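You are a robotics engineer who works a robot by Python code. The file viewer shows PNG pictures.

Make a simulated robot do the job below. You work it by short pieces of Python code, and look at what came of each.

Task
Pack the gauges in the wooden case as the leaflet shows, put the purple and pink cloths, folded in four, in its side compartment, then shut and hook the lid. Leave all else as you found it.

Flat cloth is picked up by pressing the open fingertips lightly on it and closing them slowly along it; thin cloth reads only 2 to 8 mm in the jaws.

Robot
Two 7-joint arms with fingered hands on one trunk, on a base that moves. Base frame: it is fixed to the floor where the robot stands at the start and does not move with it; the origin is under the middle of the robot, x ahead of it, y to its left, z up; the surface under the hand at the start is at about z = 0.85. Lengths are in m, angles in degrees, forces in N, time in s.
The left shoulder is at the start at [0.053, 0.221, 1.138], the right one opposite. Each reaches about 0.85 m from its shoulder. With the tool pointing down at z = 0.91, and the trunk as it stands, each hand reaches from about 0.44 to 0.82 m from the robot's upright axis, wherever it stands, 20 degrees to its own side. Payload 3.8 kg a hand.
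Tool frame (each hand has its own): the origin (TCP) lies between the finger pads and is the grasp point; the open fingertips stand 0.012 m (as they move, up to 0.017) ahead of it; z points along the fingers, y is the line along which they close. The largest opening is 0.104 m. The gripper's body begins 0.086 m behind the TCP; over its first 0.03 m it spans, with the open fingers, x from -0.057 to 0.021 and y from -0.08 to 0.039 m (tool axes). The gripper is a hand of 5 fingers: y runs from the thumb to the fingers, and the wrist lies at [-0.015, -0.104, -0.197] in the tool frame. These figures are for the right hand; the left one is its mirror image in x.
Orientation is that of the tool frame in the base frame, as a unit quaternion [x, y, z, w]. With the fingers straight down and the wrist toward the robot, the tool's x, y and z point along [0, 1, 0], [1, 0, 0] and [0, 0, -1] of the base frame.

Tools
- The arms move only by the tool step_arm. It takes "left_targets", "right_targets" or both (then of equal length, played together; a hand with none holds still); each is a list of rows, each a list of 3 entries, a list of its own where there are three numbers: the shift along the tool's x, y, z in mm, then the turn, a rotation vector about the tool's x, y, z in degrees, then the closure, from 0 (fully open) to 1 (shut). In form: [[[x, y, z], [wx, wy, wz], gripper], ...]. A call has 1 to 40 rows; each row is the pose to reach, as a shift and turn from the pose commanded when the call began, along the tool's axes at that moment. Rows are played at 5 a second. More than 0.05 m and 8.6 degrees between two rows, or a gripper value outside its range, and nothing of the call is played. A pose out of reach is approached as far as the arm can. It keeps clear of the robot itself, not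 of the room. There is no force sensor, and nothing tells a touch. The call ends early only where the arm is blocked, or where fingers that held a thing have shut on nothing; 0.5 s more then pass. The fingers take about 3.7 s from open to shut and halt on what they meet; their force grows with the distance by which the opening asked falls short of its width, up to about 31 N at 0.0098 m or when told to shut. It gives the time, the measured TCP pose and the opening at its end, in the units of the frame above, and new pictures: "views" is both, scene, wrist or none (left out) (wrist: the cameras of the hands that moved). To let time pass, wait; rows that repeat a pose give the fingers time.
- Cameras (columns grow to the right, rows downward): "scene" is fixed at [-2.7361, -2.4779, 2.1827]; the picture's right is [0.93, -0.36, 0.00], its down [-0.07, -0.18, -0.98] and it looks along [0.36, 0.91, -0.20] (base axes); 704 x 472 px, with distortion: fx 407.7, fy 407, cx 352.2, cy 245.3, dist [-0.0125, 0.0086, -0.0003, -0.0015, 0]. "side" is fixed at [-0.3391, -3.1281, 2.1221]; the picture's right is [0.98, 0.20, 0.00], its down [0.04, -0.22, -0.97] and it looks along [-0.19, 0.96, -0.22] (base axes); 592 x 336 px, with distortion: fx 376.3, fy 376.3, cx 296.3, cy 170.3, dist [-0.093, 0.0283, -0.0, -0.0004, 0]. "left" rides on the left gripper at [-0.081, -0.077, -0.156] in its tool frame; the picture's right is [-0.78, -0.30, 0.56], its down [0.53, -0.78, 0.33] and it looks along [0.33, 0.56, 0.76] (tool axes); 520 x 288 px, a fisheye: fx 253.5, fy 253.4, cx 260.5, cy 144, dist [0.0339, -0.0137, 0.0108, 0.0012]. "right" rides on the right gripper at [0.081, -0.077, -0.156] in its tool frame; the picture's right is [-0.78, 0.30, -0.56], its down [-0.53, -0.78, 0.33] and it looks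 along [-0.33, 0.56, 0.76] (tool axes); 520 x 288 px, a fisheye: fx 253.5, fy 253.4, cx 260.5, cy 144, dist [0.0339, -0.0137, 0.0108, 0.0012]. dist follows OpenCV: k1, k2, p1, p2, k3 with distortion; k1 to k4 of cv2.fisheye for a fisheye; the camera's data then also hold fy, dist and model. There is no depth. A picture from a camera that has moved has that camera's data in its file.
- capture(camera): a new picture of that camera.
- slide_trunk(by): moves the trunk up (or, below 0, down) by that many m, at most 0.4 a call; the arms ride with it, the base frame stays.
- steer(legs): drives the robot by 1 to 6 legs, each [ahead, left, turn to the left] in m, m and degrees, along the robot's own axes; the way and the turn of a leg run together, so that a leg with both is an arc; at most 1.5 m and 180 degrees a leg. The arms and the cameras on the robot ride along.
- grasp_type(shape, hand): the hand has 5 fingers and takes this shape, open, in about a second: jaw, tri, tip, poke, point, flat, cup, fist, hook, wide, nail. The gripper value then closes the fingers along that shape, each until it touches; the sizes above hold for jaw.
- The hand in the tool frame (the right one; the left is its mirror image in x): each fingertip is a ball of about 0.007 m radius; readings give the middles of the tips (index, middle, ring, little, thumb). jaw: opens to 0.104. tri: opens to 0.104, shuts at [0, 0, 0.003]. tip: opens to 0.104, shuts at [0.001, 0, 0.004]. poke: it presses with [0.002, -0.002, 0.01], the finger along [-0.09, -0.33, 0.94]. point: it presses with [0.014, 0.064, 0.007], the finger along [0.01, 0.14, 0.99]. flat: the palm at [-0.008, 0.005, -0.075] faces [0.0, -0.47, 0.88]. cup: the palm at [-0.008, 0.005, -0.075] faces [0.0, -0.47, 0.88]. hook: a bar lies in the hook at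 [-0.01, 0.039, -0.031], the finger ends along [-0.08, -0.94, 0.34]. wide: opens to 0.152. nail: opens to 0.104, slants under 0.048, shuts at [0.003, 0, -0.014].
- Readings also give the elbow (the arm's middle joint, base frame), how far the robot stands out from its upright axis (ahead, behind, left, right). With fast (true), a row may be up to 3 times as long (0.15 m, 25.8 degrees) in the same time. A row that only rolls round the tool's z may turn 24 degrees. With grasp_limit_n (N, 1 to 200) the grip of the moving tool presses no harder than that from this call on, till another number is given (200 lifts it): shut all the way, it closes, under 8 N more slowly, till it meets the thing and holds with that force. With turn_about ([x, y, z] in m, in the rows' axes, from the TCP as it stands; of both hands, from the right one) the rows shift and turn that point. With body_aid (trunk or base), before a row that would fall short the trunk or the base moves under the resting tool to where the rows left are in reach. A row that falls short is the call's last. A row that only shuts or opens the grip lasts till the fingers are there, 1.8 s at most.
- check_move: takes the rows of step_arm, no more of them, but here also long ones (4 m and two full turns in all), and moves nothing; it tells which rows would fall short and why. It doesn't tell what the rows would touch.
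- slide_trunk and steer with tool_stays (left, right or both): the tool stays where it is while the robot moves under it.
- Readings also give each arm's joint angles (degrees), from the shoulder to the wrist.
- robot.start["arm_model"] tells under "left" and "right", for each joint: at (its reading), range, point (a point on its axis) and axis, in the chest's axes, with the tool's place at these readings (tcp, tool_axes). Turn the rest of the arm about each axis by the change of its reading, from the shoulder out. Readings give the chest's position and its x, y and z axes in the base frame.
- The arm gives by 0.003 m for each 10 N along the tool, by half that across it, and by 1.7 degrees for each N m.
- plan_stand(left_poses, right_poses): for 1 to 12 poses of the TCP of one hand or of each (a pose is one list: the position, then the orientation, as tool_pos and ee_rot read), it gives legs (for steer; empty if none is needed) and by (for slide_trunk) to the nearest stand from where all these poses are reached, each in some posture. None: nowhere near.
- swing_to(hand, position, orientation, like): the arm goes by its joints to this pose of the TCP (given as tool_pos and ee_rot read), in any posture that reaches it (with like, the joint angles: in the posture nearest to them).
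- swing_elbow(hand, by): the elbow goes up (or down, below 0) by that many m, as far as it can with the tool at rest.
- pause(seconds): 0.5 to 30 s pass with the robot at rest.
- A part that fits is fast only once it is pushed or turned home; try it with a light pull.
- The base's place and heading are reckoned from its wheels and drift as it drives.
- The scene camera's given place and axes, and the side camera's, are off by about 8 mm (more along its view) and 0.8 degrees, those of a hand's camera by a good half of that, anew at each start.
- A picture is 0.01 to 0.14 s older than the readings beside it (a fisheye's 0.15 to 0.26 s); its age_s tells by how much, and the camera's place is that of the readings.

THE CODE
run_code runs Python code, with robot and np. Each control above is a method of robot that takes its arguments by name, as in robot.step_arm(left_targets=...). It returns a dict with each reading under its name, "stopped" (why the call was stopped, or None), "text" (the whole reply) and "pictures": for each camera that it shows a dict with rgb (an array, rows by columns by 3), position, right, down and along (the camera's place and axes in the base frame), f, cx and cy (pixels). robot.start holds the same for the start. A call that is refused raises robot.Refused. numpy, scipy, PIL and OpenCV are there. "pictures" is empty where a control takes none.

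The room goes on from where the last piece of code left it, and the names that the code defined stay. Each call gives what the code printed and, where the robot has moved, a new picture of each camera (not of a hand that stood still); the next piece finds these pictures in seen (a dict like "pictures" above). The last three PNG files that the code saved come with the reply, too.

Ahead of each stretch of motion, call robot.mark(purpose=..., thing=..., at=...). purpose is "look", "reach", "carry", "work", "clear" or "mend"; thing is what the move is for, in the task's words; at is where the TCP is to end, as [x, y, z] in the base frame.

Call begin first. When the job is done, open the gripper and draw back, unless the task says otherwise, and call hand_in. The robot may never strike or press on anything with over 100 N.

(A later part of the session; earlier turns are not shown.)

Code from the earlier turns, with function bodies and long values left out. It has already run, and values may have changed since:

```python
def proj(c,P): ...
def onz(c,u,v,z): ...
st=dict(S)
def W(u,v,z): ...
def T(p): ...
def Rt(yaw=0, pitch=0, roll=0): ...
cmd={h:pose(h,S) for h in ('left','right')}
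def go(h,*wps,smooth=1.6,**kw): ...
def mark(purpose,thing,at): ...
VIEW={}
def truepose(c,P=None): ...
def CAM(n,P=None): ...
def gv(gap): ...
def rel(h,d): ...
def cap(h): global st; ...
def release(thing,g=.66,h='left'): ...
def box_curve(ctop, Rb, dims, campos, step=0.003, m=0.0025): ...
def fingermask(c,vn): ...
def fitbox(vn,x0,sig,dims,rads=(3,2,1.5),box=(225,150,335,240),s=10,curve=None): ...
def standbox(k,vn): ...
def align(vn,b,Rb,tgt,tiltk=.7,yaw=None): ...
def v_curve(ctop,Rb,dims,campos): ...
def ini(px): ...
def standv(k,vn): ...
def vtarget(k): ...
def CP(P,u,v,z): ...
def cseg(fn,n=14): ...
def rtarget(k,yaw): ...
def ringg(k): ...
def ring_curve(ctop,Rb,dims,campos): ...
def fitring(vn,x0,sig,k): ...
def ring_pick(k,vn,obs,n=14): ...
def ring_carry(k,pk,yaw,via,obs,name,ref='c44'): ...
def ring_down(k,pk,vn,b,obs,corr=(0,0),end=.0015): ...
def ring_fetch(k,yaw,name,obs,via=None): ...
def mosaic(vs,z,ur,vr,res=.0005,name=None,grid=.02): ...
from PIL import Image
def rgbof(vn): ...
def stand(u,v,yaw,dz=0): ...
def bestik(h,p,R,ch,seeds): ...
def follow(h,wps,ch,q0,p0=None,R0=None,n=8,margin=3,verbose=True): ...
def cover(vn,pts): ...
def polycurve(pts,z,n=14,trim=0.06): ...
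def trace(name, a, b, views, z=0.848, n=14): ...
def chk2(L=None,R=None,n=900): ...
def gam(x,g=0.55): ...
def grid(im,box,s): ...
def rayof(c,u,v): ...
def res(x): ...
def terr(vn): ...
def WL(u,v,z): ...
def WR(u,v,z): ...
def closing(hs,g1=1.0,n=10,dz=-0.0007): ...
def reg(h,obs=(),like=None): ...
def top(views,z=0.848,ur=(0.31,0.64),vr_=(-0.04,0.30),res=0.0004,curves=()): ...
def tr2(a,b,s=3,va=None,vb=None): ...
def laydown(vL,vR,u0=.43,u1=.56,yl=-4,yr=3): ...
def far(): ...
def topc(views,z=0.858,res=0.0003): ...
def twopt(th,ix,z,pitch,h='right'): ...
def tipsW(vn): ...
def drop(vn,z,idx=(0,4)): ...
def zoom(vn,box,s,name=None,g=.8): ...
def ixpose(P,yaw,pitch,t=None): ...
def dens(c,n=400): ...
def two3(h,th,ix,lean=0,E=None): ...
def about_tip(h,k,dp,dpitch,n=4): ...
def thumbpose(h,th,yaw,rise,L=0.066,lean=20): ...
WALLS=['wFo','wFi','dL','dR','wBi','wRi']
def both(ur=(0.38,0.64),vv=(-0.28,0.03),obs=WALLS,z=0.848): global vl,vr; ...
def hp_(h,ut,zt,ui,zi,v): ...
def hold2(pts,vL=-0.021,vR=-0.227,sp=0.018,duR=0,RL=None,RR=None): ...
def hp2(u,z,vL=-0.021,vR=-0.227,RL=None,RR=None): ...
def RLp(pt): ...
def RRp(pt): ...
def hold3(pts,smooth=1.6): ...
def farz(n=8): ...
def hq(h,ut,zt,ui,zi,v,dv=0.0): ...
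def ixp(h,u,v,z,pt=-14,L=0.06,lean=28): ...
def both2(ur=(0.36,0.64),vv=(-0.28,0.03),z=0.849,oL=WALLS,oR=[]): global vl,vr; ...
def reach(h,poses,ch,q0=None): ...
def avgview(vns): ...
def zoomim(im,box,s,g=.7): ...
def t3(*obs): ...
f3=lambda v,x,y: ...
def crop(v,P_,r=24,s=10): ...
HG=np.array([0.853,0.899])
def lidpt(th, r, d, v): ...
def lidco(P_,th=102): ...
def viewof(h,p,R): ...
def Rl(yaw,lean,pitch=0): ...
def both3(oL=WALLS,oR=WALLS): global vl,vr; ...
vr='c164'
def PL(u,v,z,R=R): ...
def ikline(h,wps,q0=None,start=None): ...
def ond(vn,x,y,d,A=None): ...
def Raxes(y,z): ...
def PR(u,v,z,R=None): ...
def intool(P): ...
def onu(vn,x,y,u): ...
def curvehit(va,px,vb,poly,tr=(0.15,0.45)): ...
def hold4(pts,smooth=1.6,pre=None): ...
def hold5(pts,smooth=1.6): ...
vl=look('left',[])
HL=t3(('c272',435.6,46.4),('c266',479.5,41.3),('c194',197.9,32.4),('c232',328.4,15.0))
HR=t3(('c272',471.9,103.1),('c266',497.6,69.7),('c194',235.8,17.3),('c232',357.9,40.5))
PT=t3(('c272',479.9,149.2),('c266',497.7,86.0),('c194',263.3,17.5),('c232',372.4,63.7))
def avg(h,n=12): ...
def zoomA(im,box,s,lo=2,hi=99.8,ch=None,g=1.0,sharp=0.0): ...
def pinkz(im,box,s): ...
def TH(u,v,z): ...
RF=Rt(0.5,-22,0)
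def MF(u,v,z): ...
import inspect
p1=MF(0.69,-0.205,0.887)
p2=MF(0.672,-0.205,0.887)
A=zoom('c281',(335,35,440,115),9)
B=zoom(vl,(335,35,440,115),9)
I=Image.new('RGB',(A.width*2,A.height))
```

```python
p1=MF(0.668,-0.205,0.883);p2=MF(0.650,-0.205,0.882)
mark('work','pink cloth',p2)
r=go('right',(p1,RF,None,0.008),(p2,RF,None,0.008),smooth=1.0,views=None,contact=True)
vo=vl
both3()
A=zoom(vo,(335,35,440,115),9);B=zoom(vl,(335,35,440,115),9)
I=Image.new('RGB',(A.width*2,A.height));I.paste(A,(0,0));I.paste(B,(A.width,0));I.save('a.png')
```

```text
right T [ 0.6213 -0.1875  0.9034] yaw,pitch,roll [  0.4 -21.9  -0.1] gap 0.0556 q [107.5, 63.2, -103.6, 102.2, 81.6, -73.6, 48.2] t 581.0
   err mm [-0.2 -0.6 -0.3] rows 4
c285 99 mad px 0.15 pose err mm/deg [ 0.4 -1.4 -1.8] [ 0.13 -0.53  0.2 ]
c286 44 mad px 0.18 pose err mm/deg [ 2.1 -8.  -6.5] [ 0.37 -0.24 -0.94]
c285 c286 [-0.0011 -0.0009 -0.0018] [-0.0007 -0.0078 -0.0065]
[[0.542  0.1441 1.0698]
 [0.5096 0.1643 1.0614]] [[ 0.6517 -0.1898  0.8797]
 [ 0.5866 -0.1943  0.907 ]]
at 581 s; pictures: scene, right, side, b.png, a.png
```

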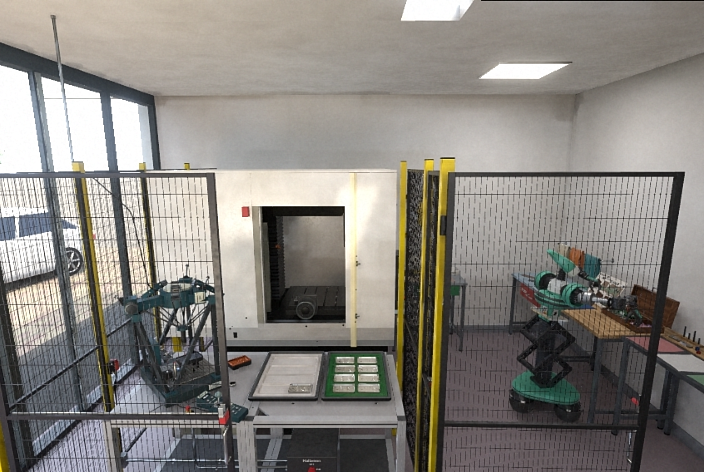

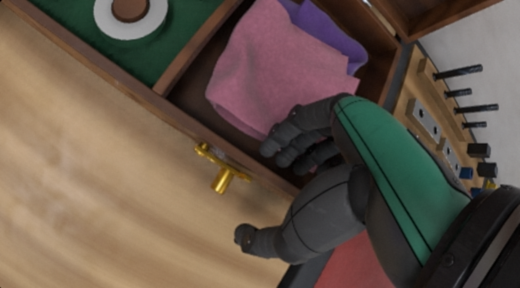

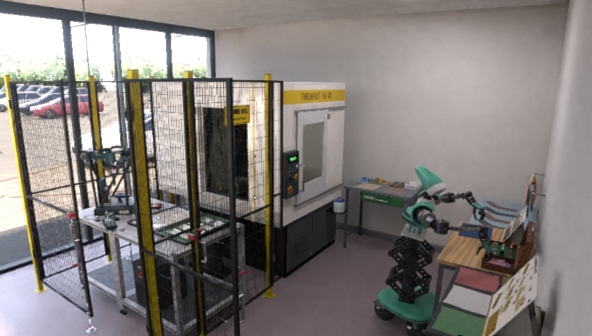

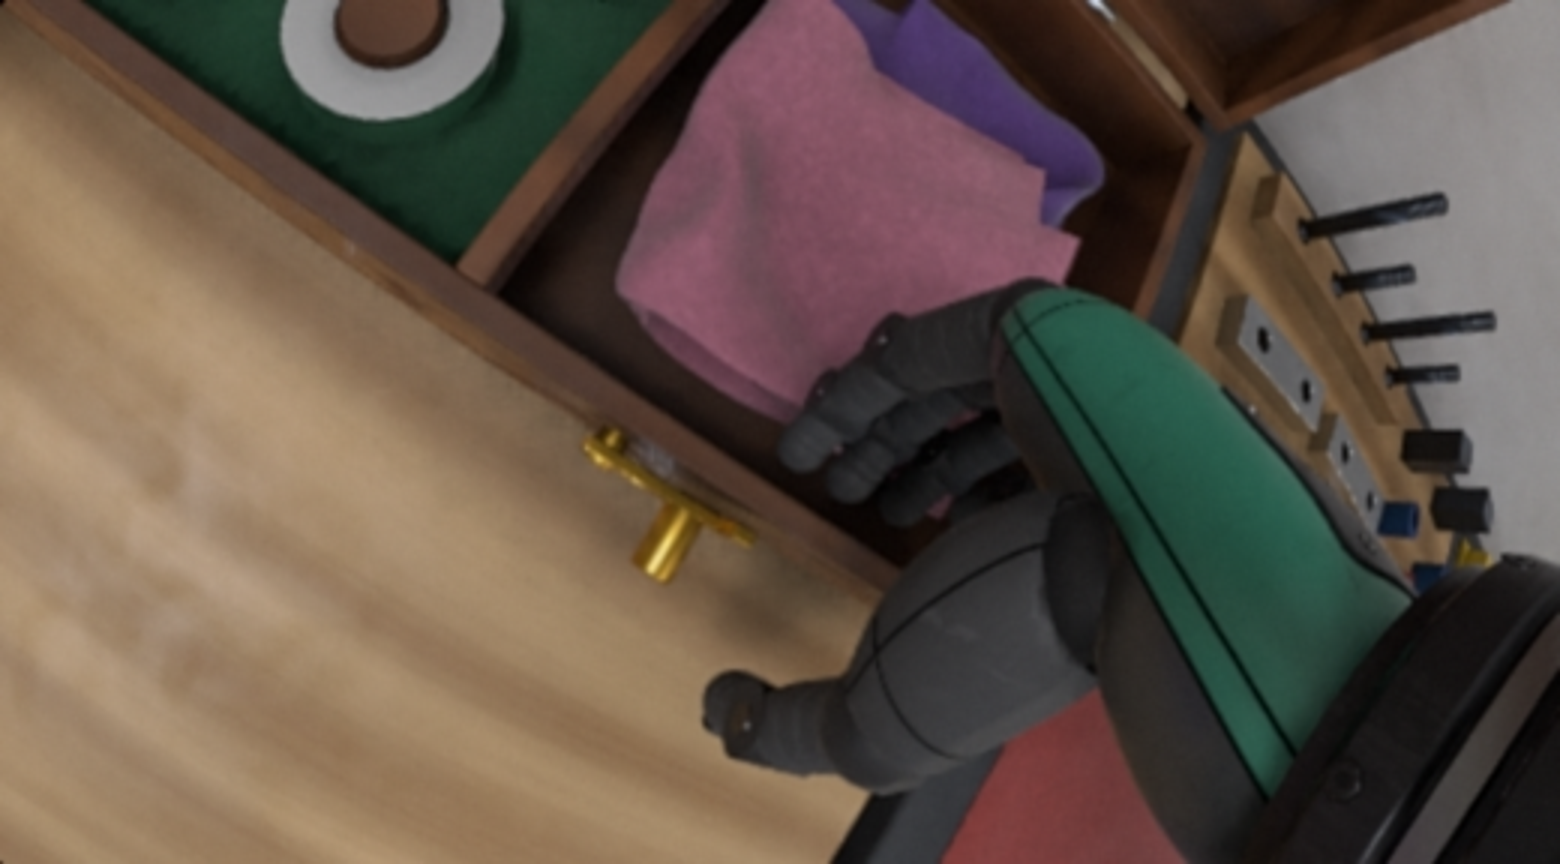

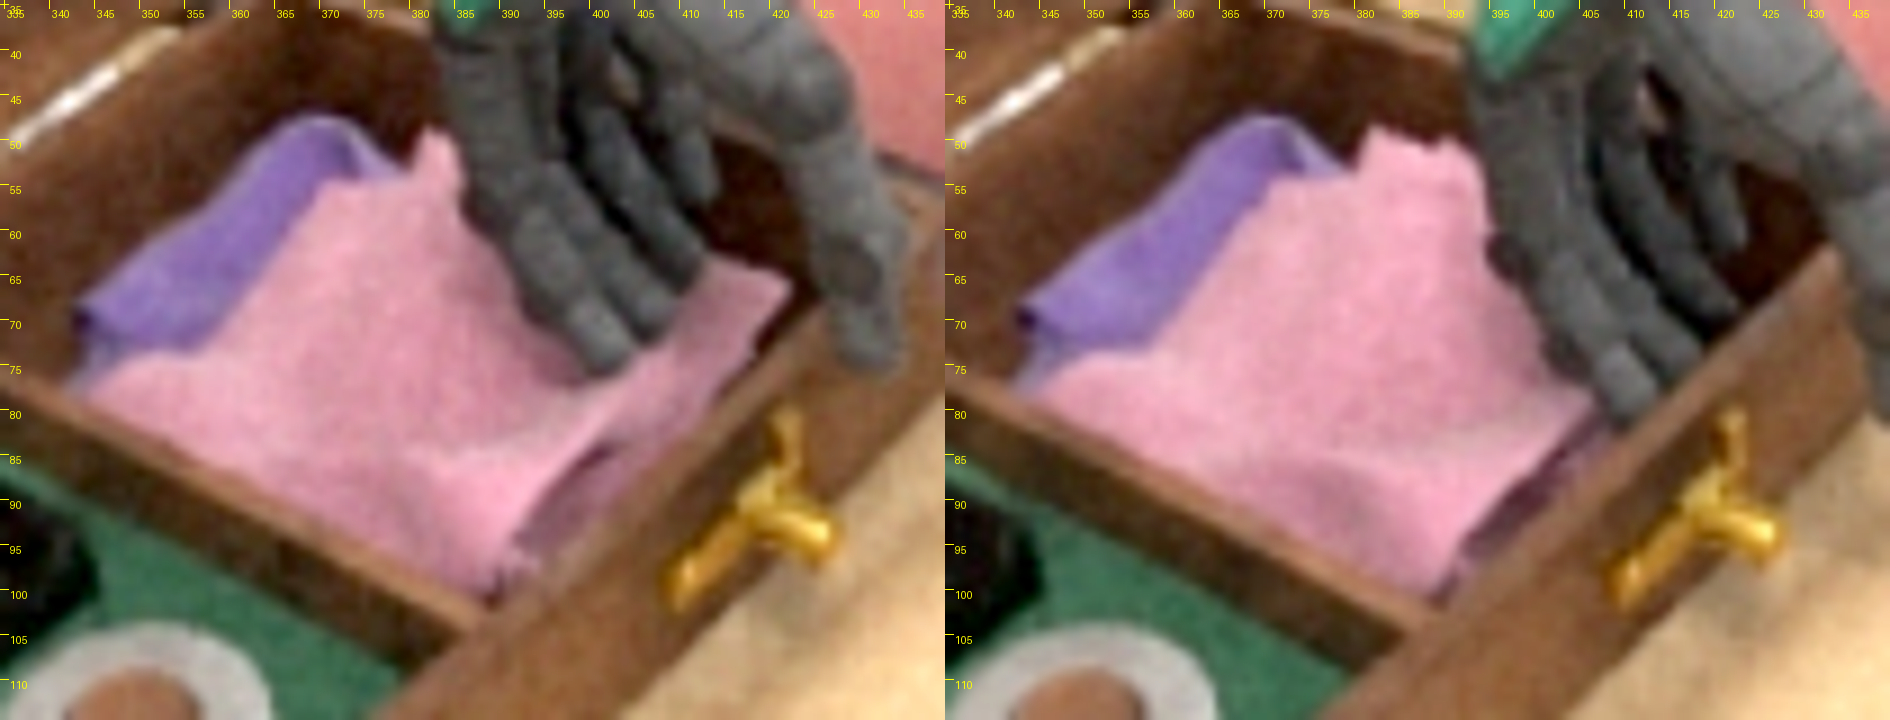

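```python
HG=np.array([0.850,0.8985]);eR=np.array([-0.002,-0.008,-0.005])
BAR=np.array([0.9205,1.143]);rb=np.linalg.norm(BAR-HG);ab=np.degrees(np.arctan2(BAR[1]-HG[1],-(BAR[0]-HG[0])));print(rb,ab)
def barpose(th,pitch,v=-0.03,back=0.0,depth=0.008,e=None):
    # th: bar angle about the hinge
    e=eR if e is None else e
    a=np.radians(th);b=np.array([HG[0]-rb*np.cos(a),v,HG[1]+rb*np.sin(a)]);R=Rt(0.7,pitch,0)
    return W(*(b-e))+R[:,2]*(depth-back),R
P0=T(cmd['right'][0])
way=[(W(P0[0]+0.004,P0[1],0.95),Rt(0.5,-18,0)),(W(0.70,-0.12,1.10),Rt(0.5,10,0)),barpose(ab,32,back=0.085)]
print([T(p) for p,R in way])
print(ikline('right',way))
way2=way+[barpose(ab,30)]
print(ikline('right',way2))
for k in (0.25,0.5,0.75,1.0):
    arc=[barpose(ab-(ab-5)*s,30+30*s) for s in np.linspace(0,k,8)[1:]]
    print(k,ikline('right',way2+arc))
chk2(R=way2+arc,n=1500)
print(st['left_elbow'],T(st['left_elbow']),T(st['right_elbow']),st['chest position'])
```

```text
0.2544611954699577 106.08457565837331
[array([ 0.6255, -0.1869,  0.95  ]), array([ 0.7 , -0.12,  1.1 ]), array([ 0.8817, -0.0225,  1.2133])]
(np.float64(0.0), [119, 21, -95, 55, 54, -54, 54])
(np.float64(0.0), [111, 12, -95, 37, 56, -44, 48])
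0.25 (np.float64(0.0), [116, 36, -98, 88, 34, -61, 77])
0.5 (np.float64(0.0), [114, 46, -101, 118, 17, -77, 93])
0.75 (np.float64(0.0), [104, 47, -111, 132, -7, -92, 105])
1.0 (np.float64(0.0), [91, 39, -124, 124, -30, -104, 116])
every row is in reach
--
[0.3949, 0.39, 1.1108] [0.2289 0.5056 1.1108] [ 0.3521 -0.4175  1.16  ] [0.0935, -0.0156, 1.1475]
at 581 s; pictures: scene, side
```

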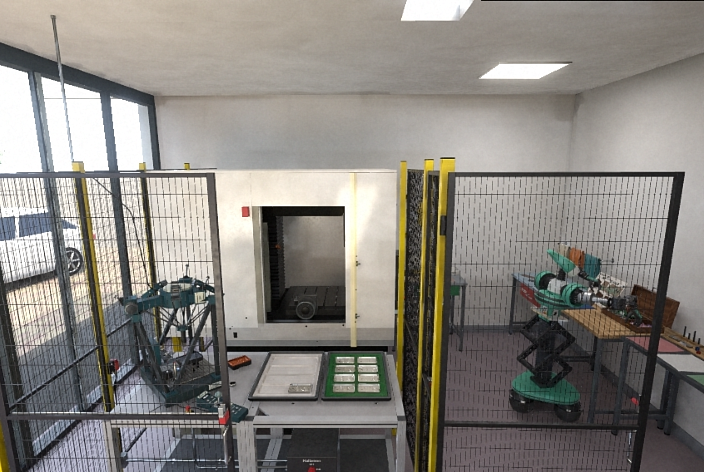

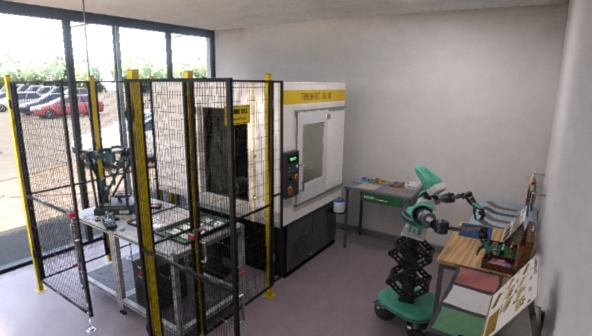

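```python
pg,Rg=barpose(ab,30)
mark('reach','lid handle',pg)
pa,Ra=barpose(ab,32,back=0.085)
pm=W(0.80,-0.066,1.172);Rm=Rt(0.6,22,0)
r=go('right',(way[0][0],way[0][1],None,0.025),(way[1][0],way[1][1],gv(0.04),0.042),(pm,Rm,gv(0.026),0.04),views=None)
both3(WALLS,[])
vA=vr
```

```text
right T [ 0.7993 -0.0659  1.172 ] yaw,pitch,roll [ 0.7 21.9 -0.2] gap 0.0275 q [122.7, 37.6, -96.0, 80.9, 60.1, -65.6, 57.2] t 583.9
   err mm [-0.7  0.1  0. ] rows 12
c287 99 mad px 0.12 pose err mm/deg [ 0.2 -1.5 -1.8] [ 0.12 -0.5   0.24]
c287 c288 [-0.0013 -0.001  -0.0018] [-0.0003 -0.0085 -0.0065]
[[0.5418 0.1441 1.0698]
 [0.5094 0.1643 1.0613]] [[ 0.8167 -0.069   1.1692]
 [ 0.7847 -0.0736  1.1591]]
at 584 s; pictures: scene, right, side, a.png, b.png
```

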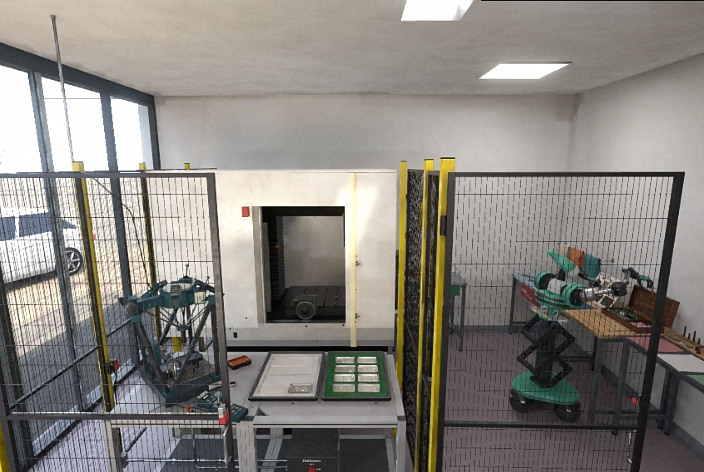

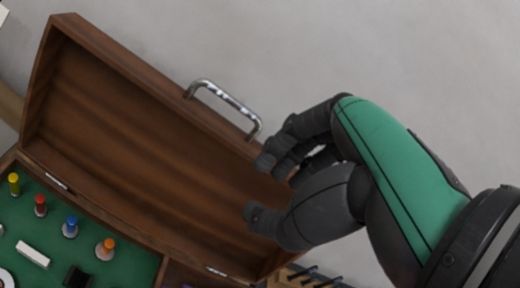

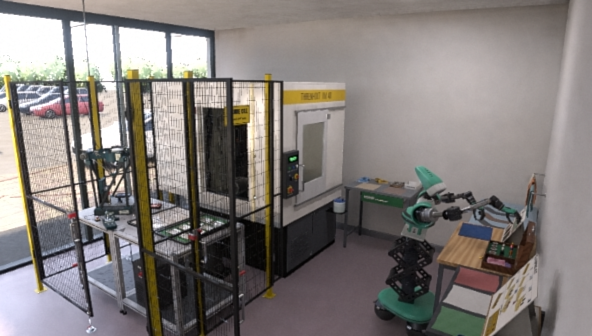

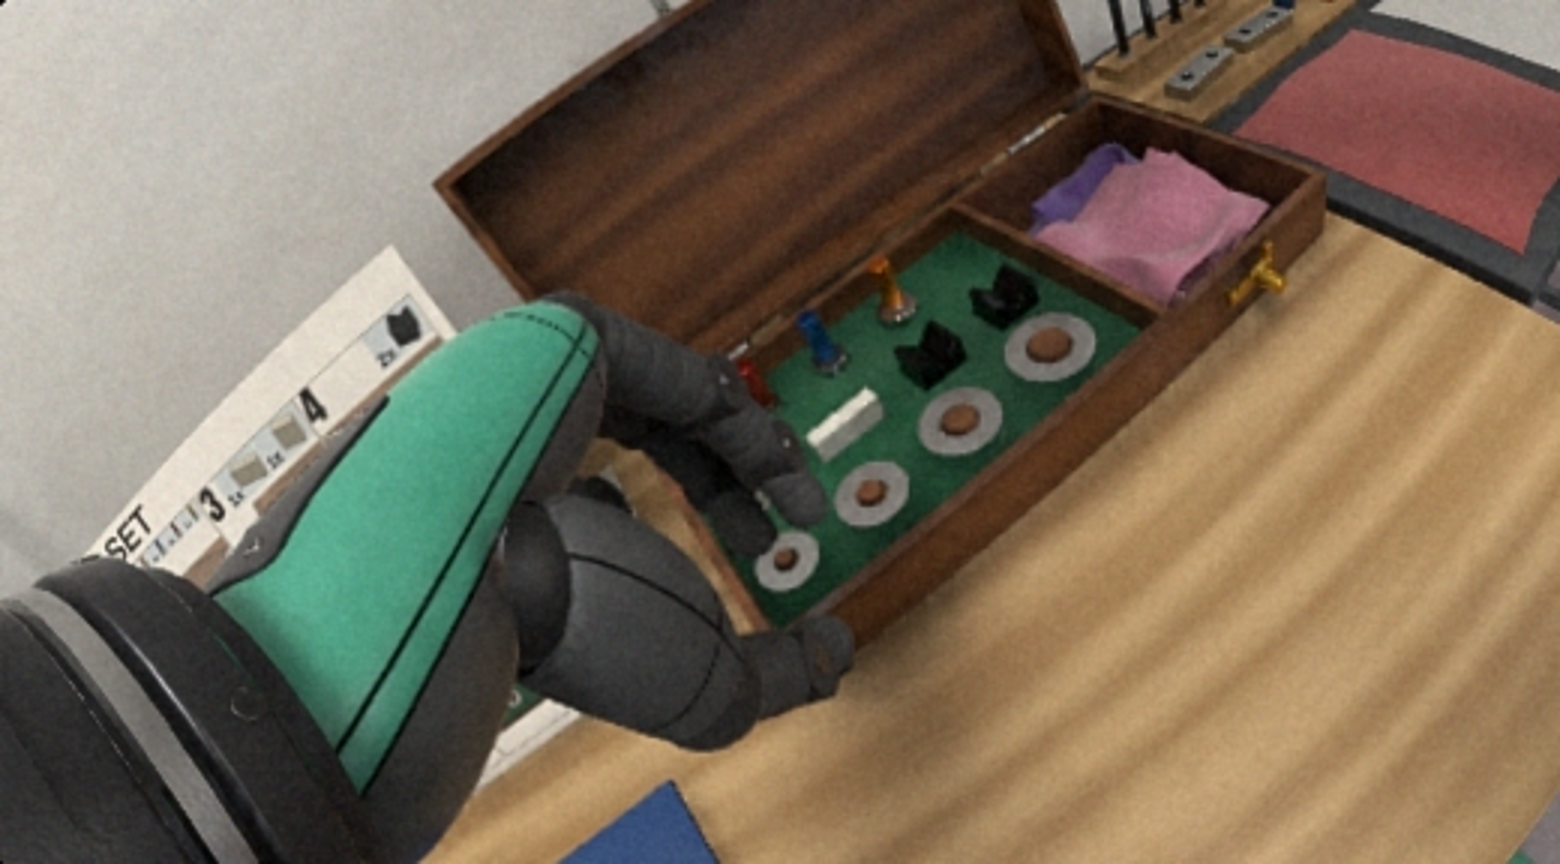

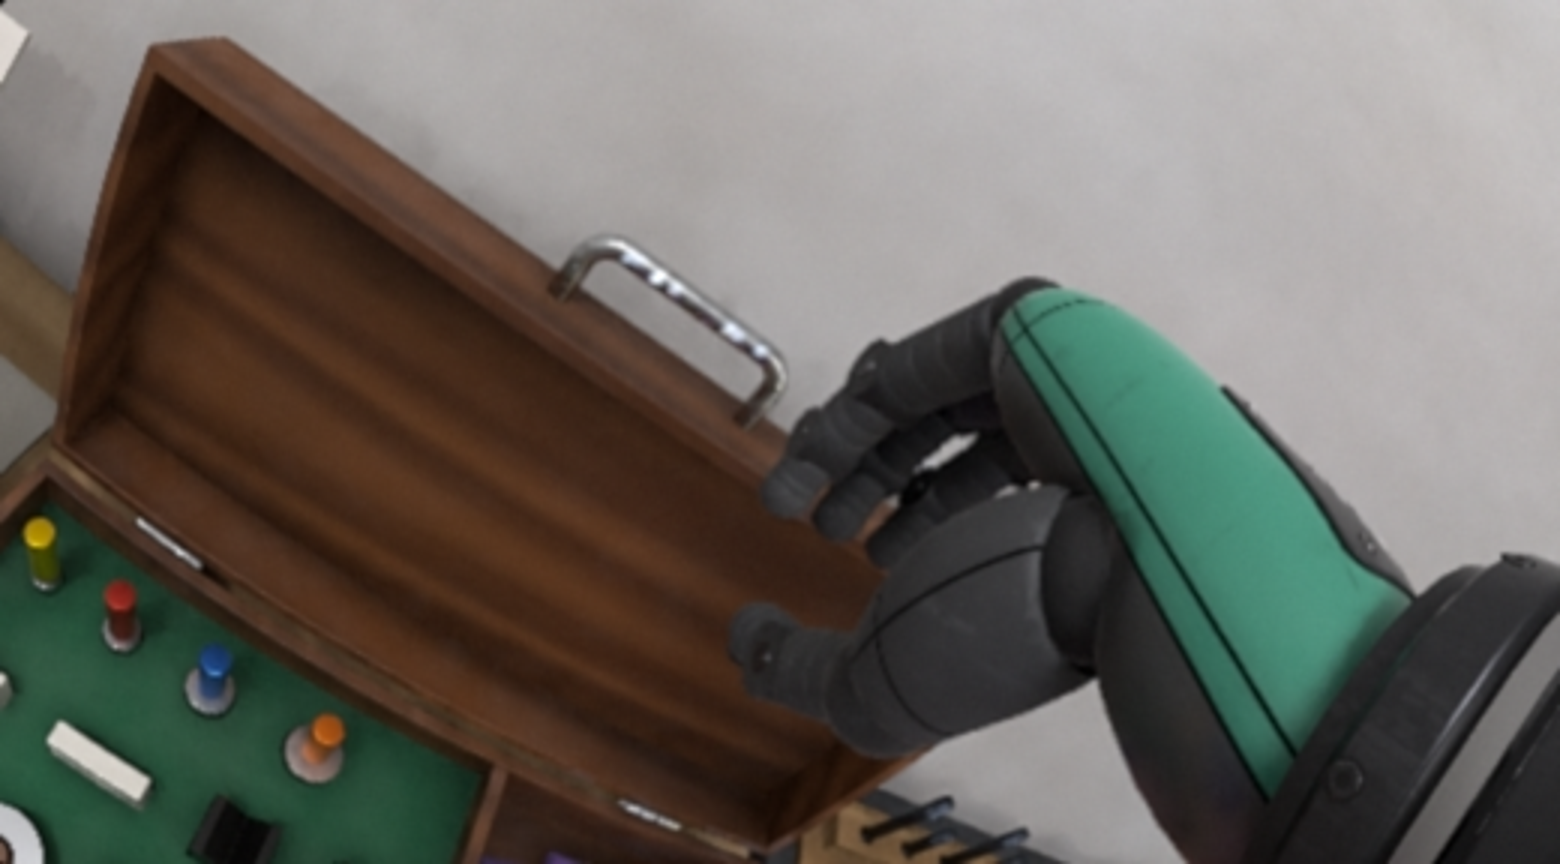

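```python
def px3(vn,*pts): return np.round((proj(CAM(vn),np.array([W(*p) for p in pts]))+.5)*3)
print(px3(vA,HL[0],HR[0],PT[0]))
print(px3(vA,(0.850,0.198,0.8985),(0.847,-0.2726,0.8985),lidpt(101,0.222,0,0.198)))
pa,Ra=barpose(ab,31,back=0.055)
pb,Rb=barpose(ab,30,back=0.075)
r=go('right',(pb+W(-0.01,0,0),Rt(0.7,29,0),None,0.035),(pa,Ra,None,0.02),views=None)
both3(WALLS,[])
vB=vr
print(px3(vB,HL[0],HR[0],PT[0]))
```

```text
[[605. 239.]
 [793. 373.]
 [872. 500.]]
[[ 37. 459.]
 [765. 860.]
 [144.  41.]]
right T [ 0.8992 -0.0232  1.1878] yaw,pitch,roll [ 0.8 31.   0. ] gap 0.0265 q [117.0, 18.2, -95.9, 48.8, 55.3, -50.3, 51.9] t 585.5
   err mm [ 0.9 -0.9 -0.5] rows 6
c289 98 mad px 0.15 pose err mm/deg [-0.  -1.3 -1.9] [ 0.16 -0.54  0.26]
c289 c290 [-0.0015 -0.0008 -0.0019] [-0.0001 -0.0089 -0.0065]
[[0.5418 0.1442 1.0697]
 [0.5094 0.1643 1.0612]] [[ 0.9189 -0.0265  1.1878]
 [ 0.8826 -0.0325  1.1684]]
[[602. 533.]
 [842. 666.]
 [935. 791.]]
at 586 s; pictures: scene, right, side, a.png, b.png
```

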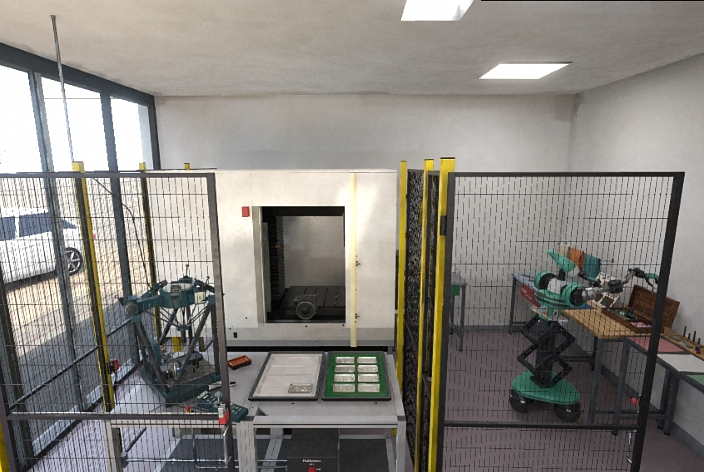

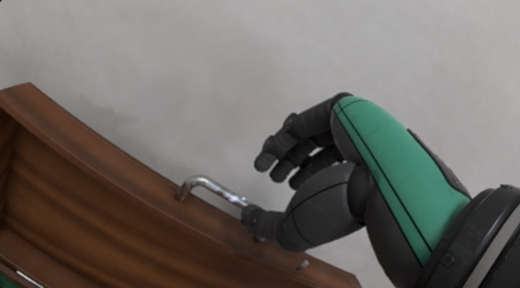

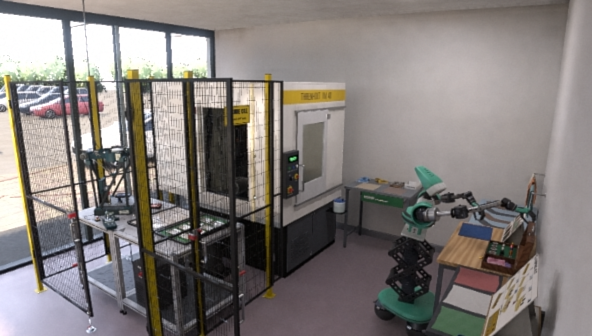

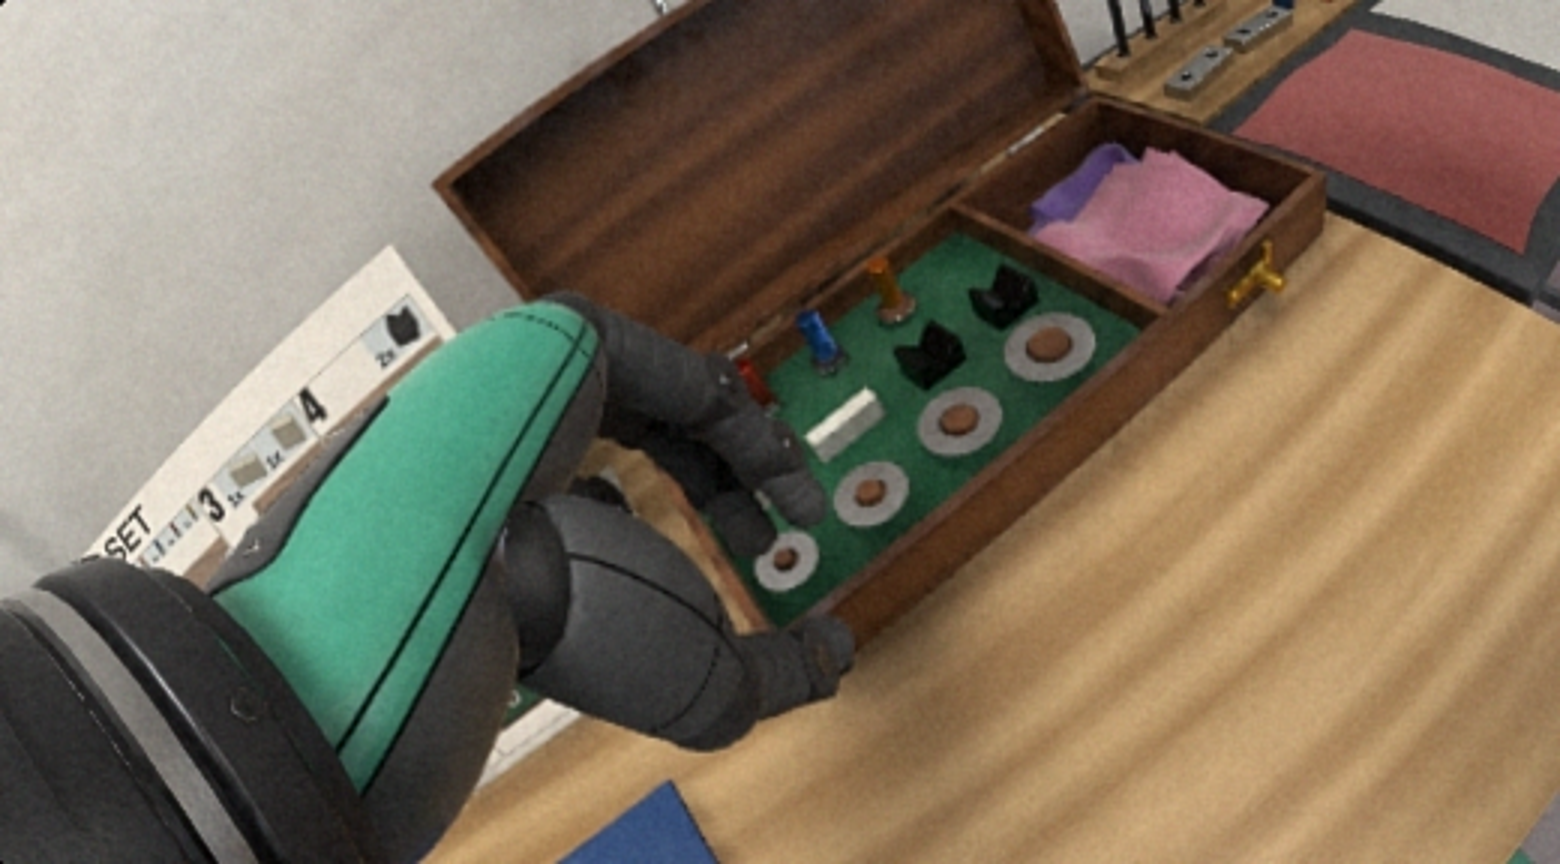

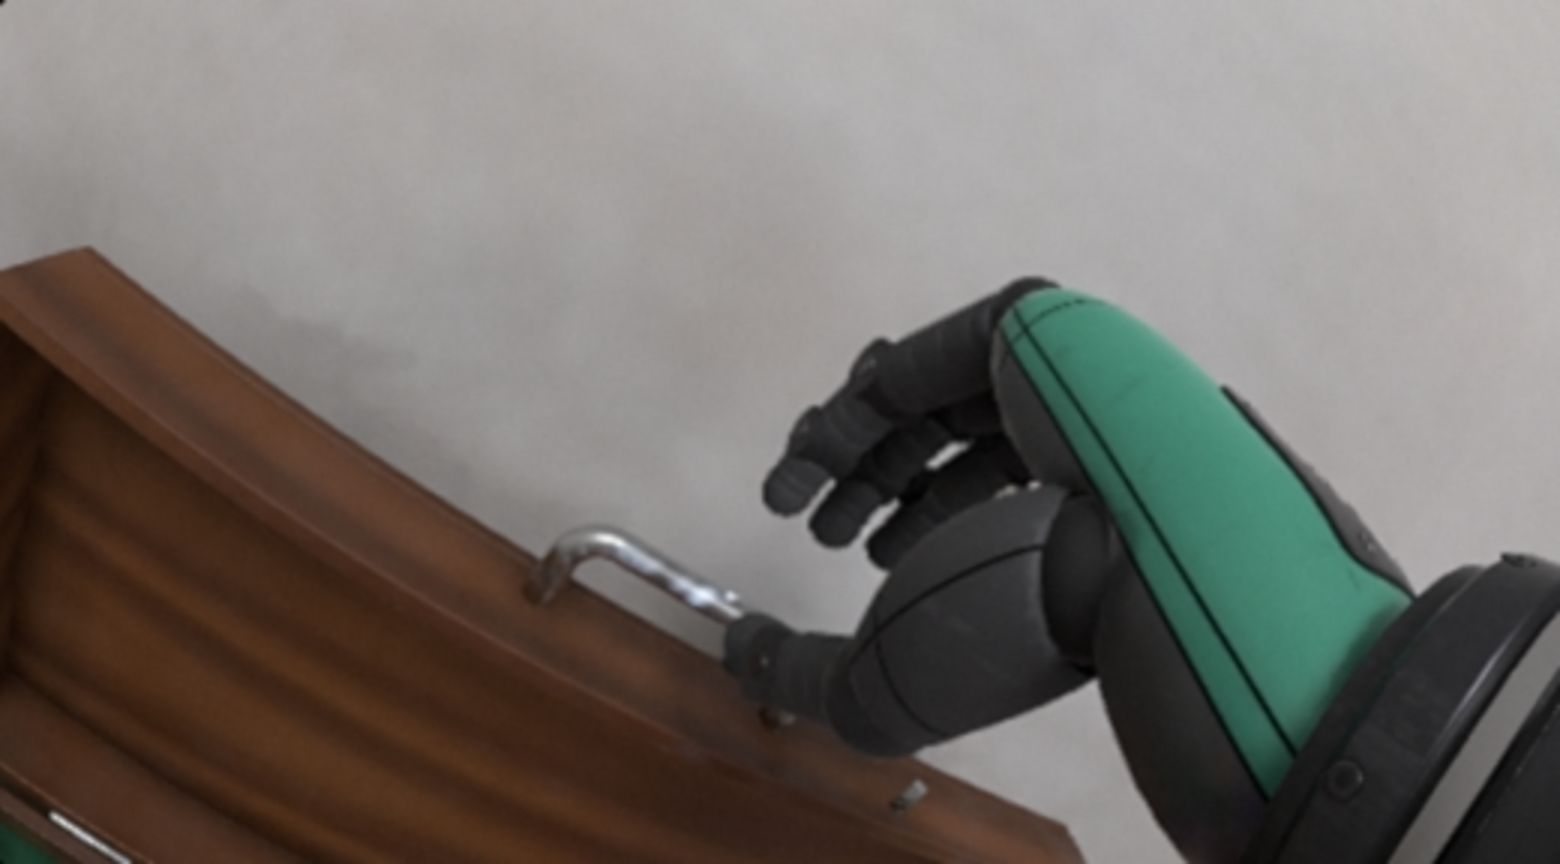

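```python
A=zoom(vA,(175,68,275,148),9);B=zoom(vB,(168,165,318,275),7)
I=Image.new('RGB',(A.width+B.width,max(A.height,B.height)));I.paste(A,(0,0));I.paste(B,(A.width,0));I.save('a.png')
print('L foot',t3(f3(vA,563,287),f3(vB,538,590)))
print('R foot',t3(f3(vA,748,414),f3(vB,774,716)))
print('corner',t3(f3(vA,226,39),f3(vB,91,246)))
print('L bend',t3(f3(vA,605,246),f3(vB,592,541)))
```

```text
L foot (array([0.918 , 0.0073, 1.116 ]), np.float64(1.8))
R foot (array([ 0.9166, -0.0815,  1.1163]), np.float64(1.9))
corner (array([0.9412, 0.191 , 1.1087]), np.float64(0.2))
L bend (array([0.9229, 0.003 , 1.1382]), np.float64(1.6))
at 586 s; pictures: a.png
```

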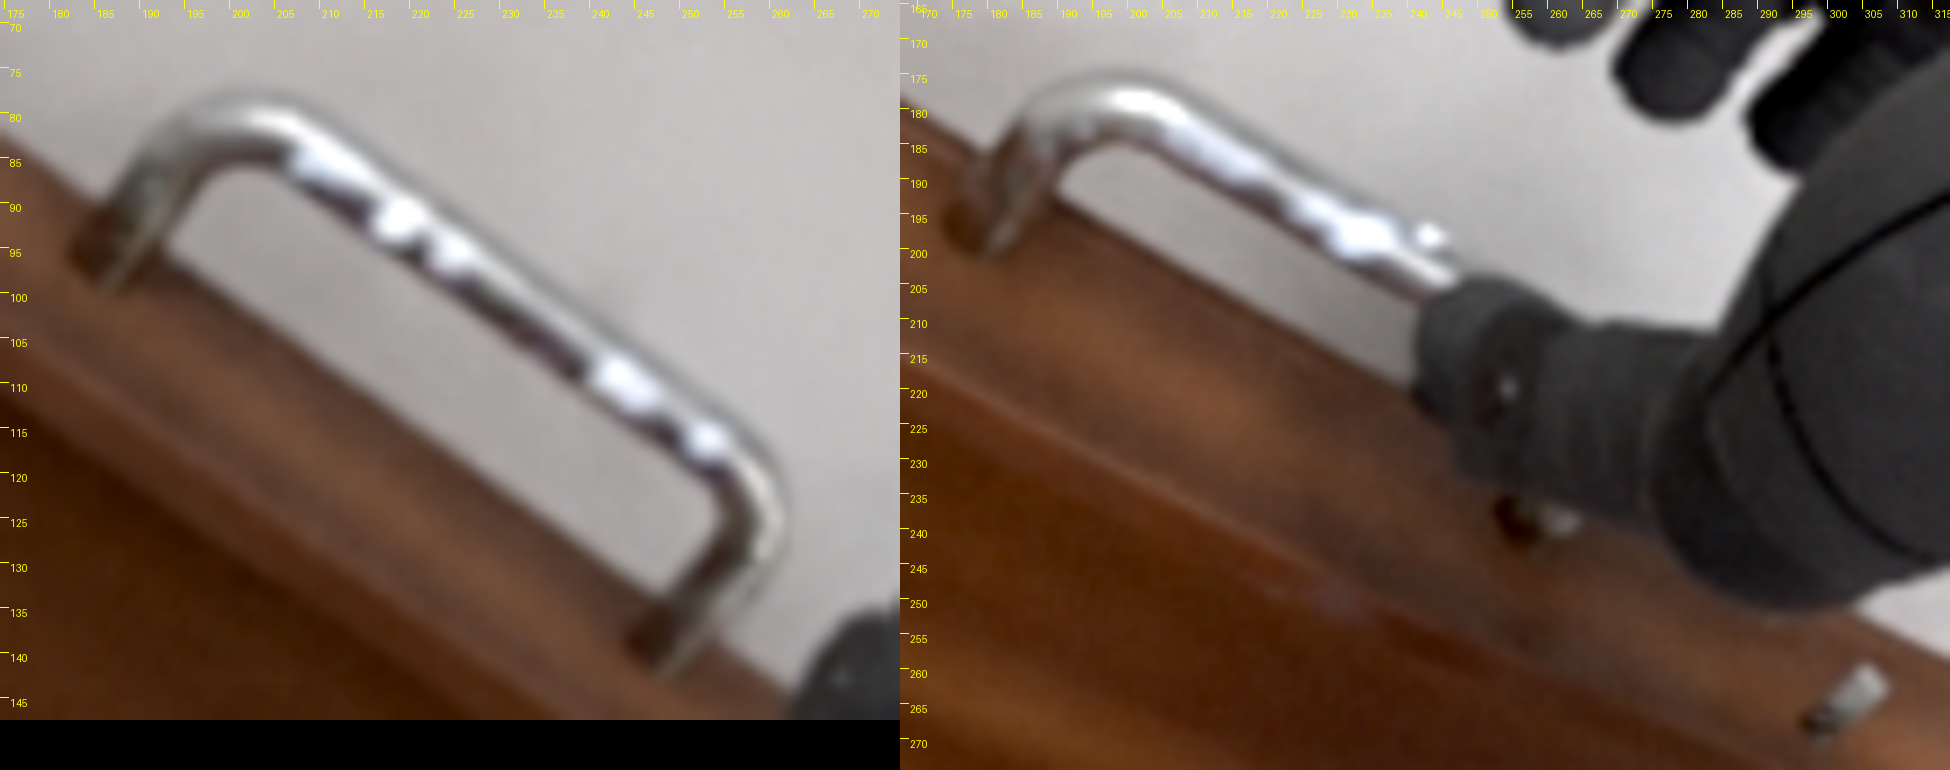

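```python
polyA=[(208,84.3),(230,99.6),(252,114.8)]
for px in [(210,184.5),(225,193),(241,202)]:
    P,e=curvehit(vB,px,vA,polyA,(0.15,0.35));print(P,e)
pt,Rtr=truepose(CAM(vB))
print(T(pt),intool(P))
print(terr(vB))
# lid's front face: inner and outer edges
print('feet mid',(np.array([0.918,0.0073,1.116])+np.array([0.9166,-0.0815,1.1163]))/2)
print(st['right_fingertips'])
def ontop(vn,x,y,z): return T(onz(CAM(vn),x,y,z))
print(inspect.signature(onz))
```

```text
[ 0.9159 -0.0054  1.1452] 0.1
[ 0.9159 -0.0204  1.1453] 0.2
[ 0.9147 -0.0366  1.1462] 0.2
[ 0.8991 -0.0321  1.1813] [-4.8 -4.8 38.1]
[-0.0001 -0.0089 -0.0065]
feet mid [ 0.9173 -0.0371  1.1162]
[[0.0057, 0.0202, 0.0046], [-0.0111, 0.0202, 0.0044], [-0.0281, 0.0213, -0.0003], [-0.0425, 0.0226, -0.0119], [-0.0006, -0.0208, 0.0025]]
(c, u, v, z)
at 586 s; pictures: none, as the robot has not moved
```

```python
BAR=np.array([0.9195,1.1425]);rb=np.linalg.norm(BAR-HG);ab=np.degrees(np.arctan2(BAR[1]-HG[1],-(BAR[0]-HG[0])));print(rb,ab)
eB=terr(vB)
pg,Rg=barpose(ab,30,v=-0.029,depth=0.006,e=eB);print(T(pg))
p1,_=barpose(ab,30,v=-0.029,depth=-0.008,e=eB)
mark('reach','lid handle',pg)
r=go('right',(p1,Rg,gv(0.021),0.015),(pg,Rg,gv(0.018),0.008),views=None,grasp_limit_n=10)
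both3(WALLS,[])
vC=vr
zoom(vC,(200,120,340,260),7,'c.png')
```

```text
0.2537050452789618 105.89886441723316
[ 0.9226 -0.0201  1.1438]
right T [ 0.9223 -0.0197  1.1443] yaw,pitch,roll [ 0.8 30.4 -0. ] gap 0.0184 q [111.9, 13.7, -95.5, 39.9, 54.3, -45.2, 50.2] t 587.2
   err mm [-0.3  0.4  0.5] rows 6
c291 98 mad px 0.15 pose err mm/deg [ 0.2 -1.4 -1.8] [ 0.16 -0.6   0.25]
c291 c292 [-0.0013 -0.0009 -0.0018] [-0.0001 -0.009  -0.0065]
[[0.5418 0.1441 1.0699]
 [0.5094 0.1642 1.0614]] [[ 0.9381 -0.0227  1.1423]
 [ 0.9105 -0.0282  1.1276]]
at 587 s; pictures: scene, right, side, a.png, b.png, c.png
```

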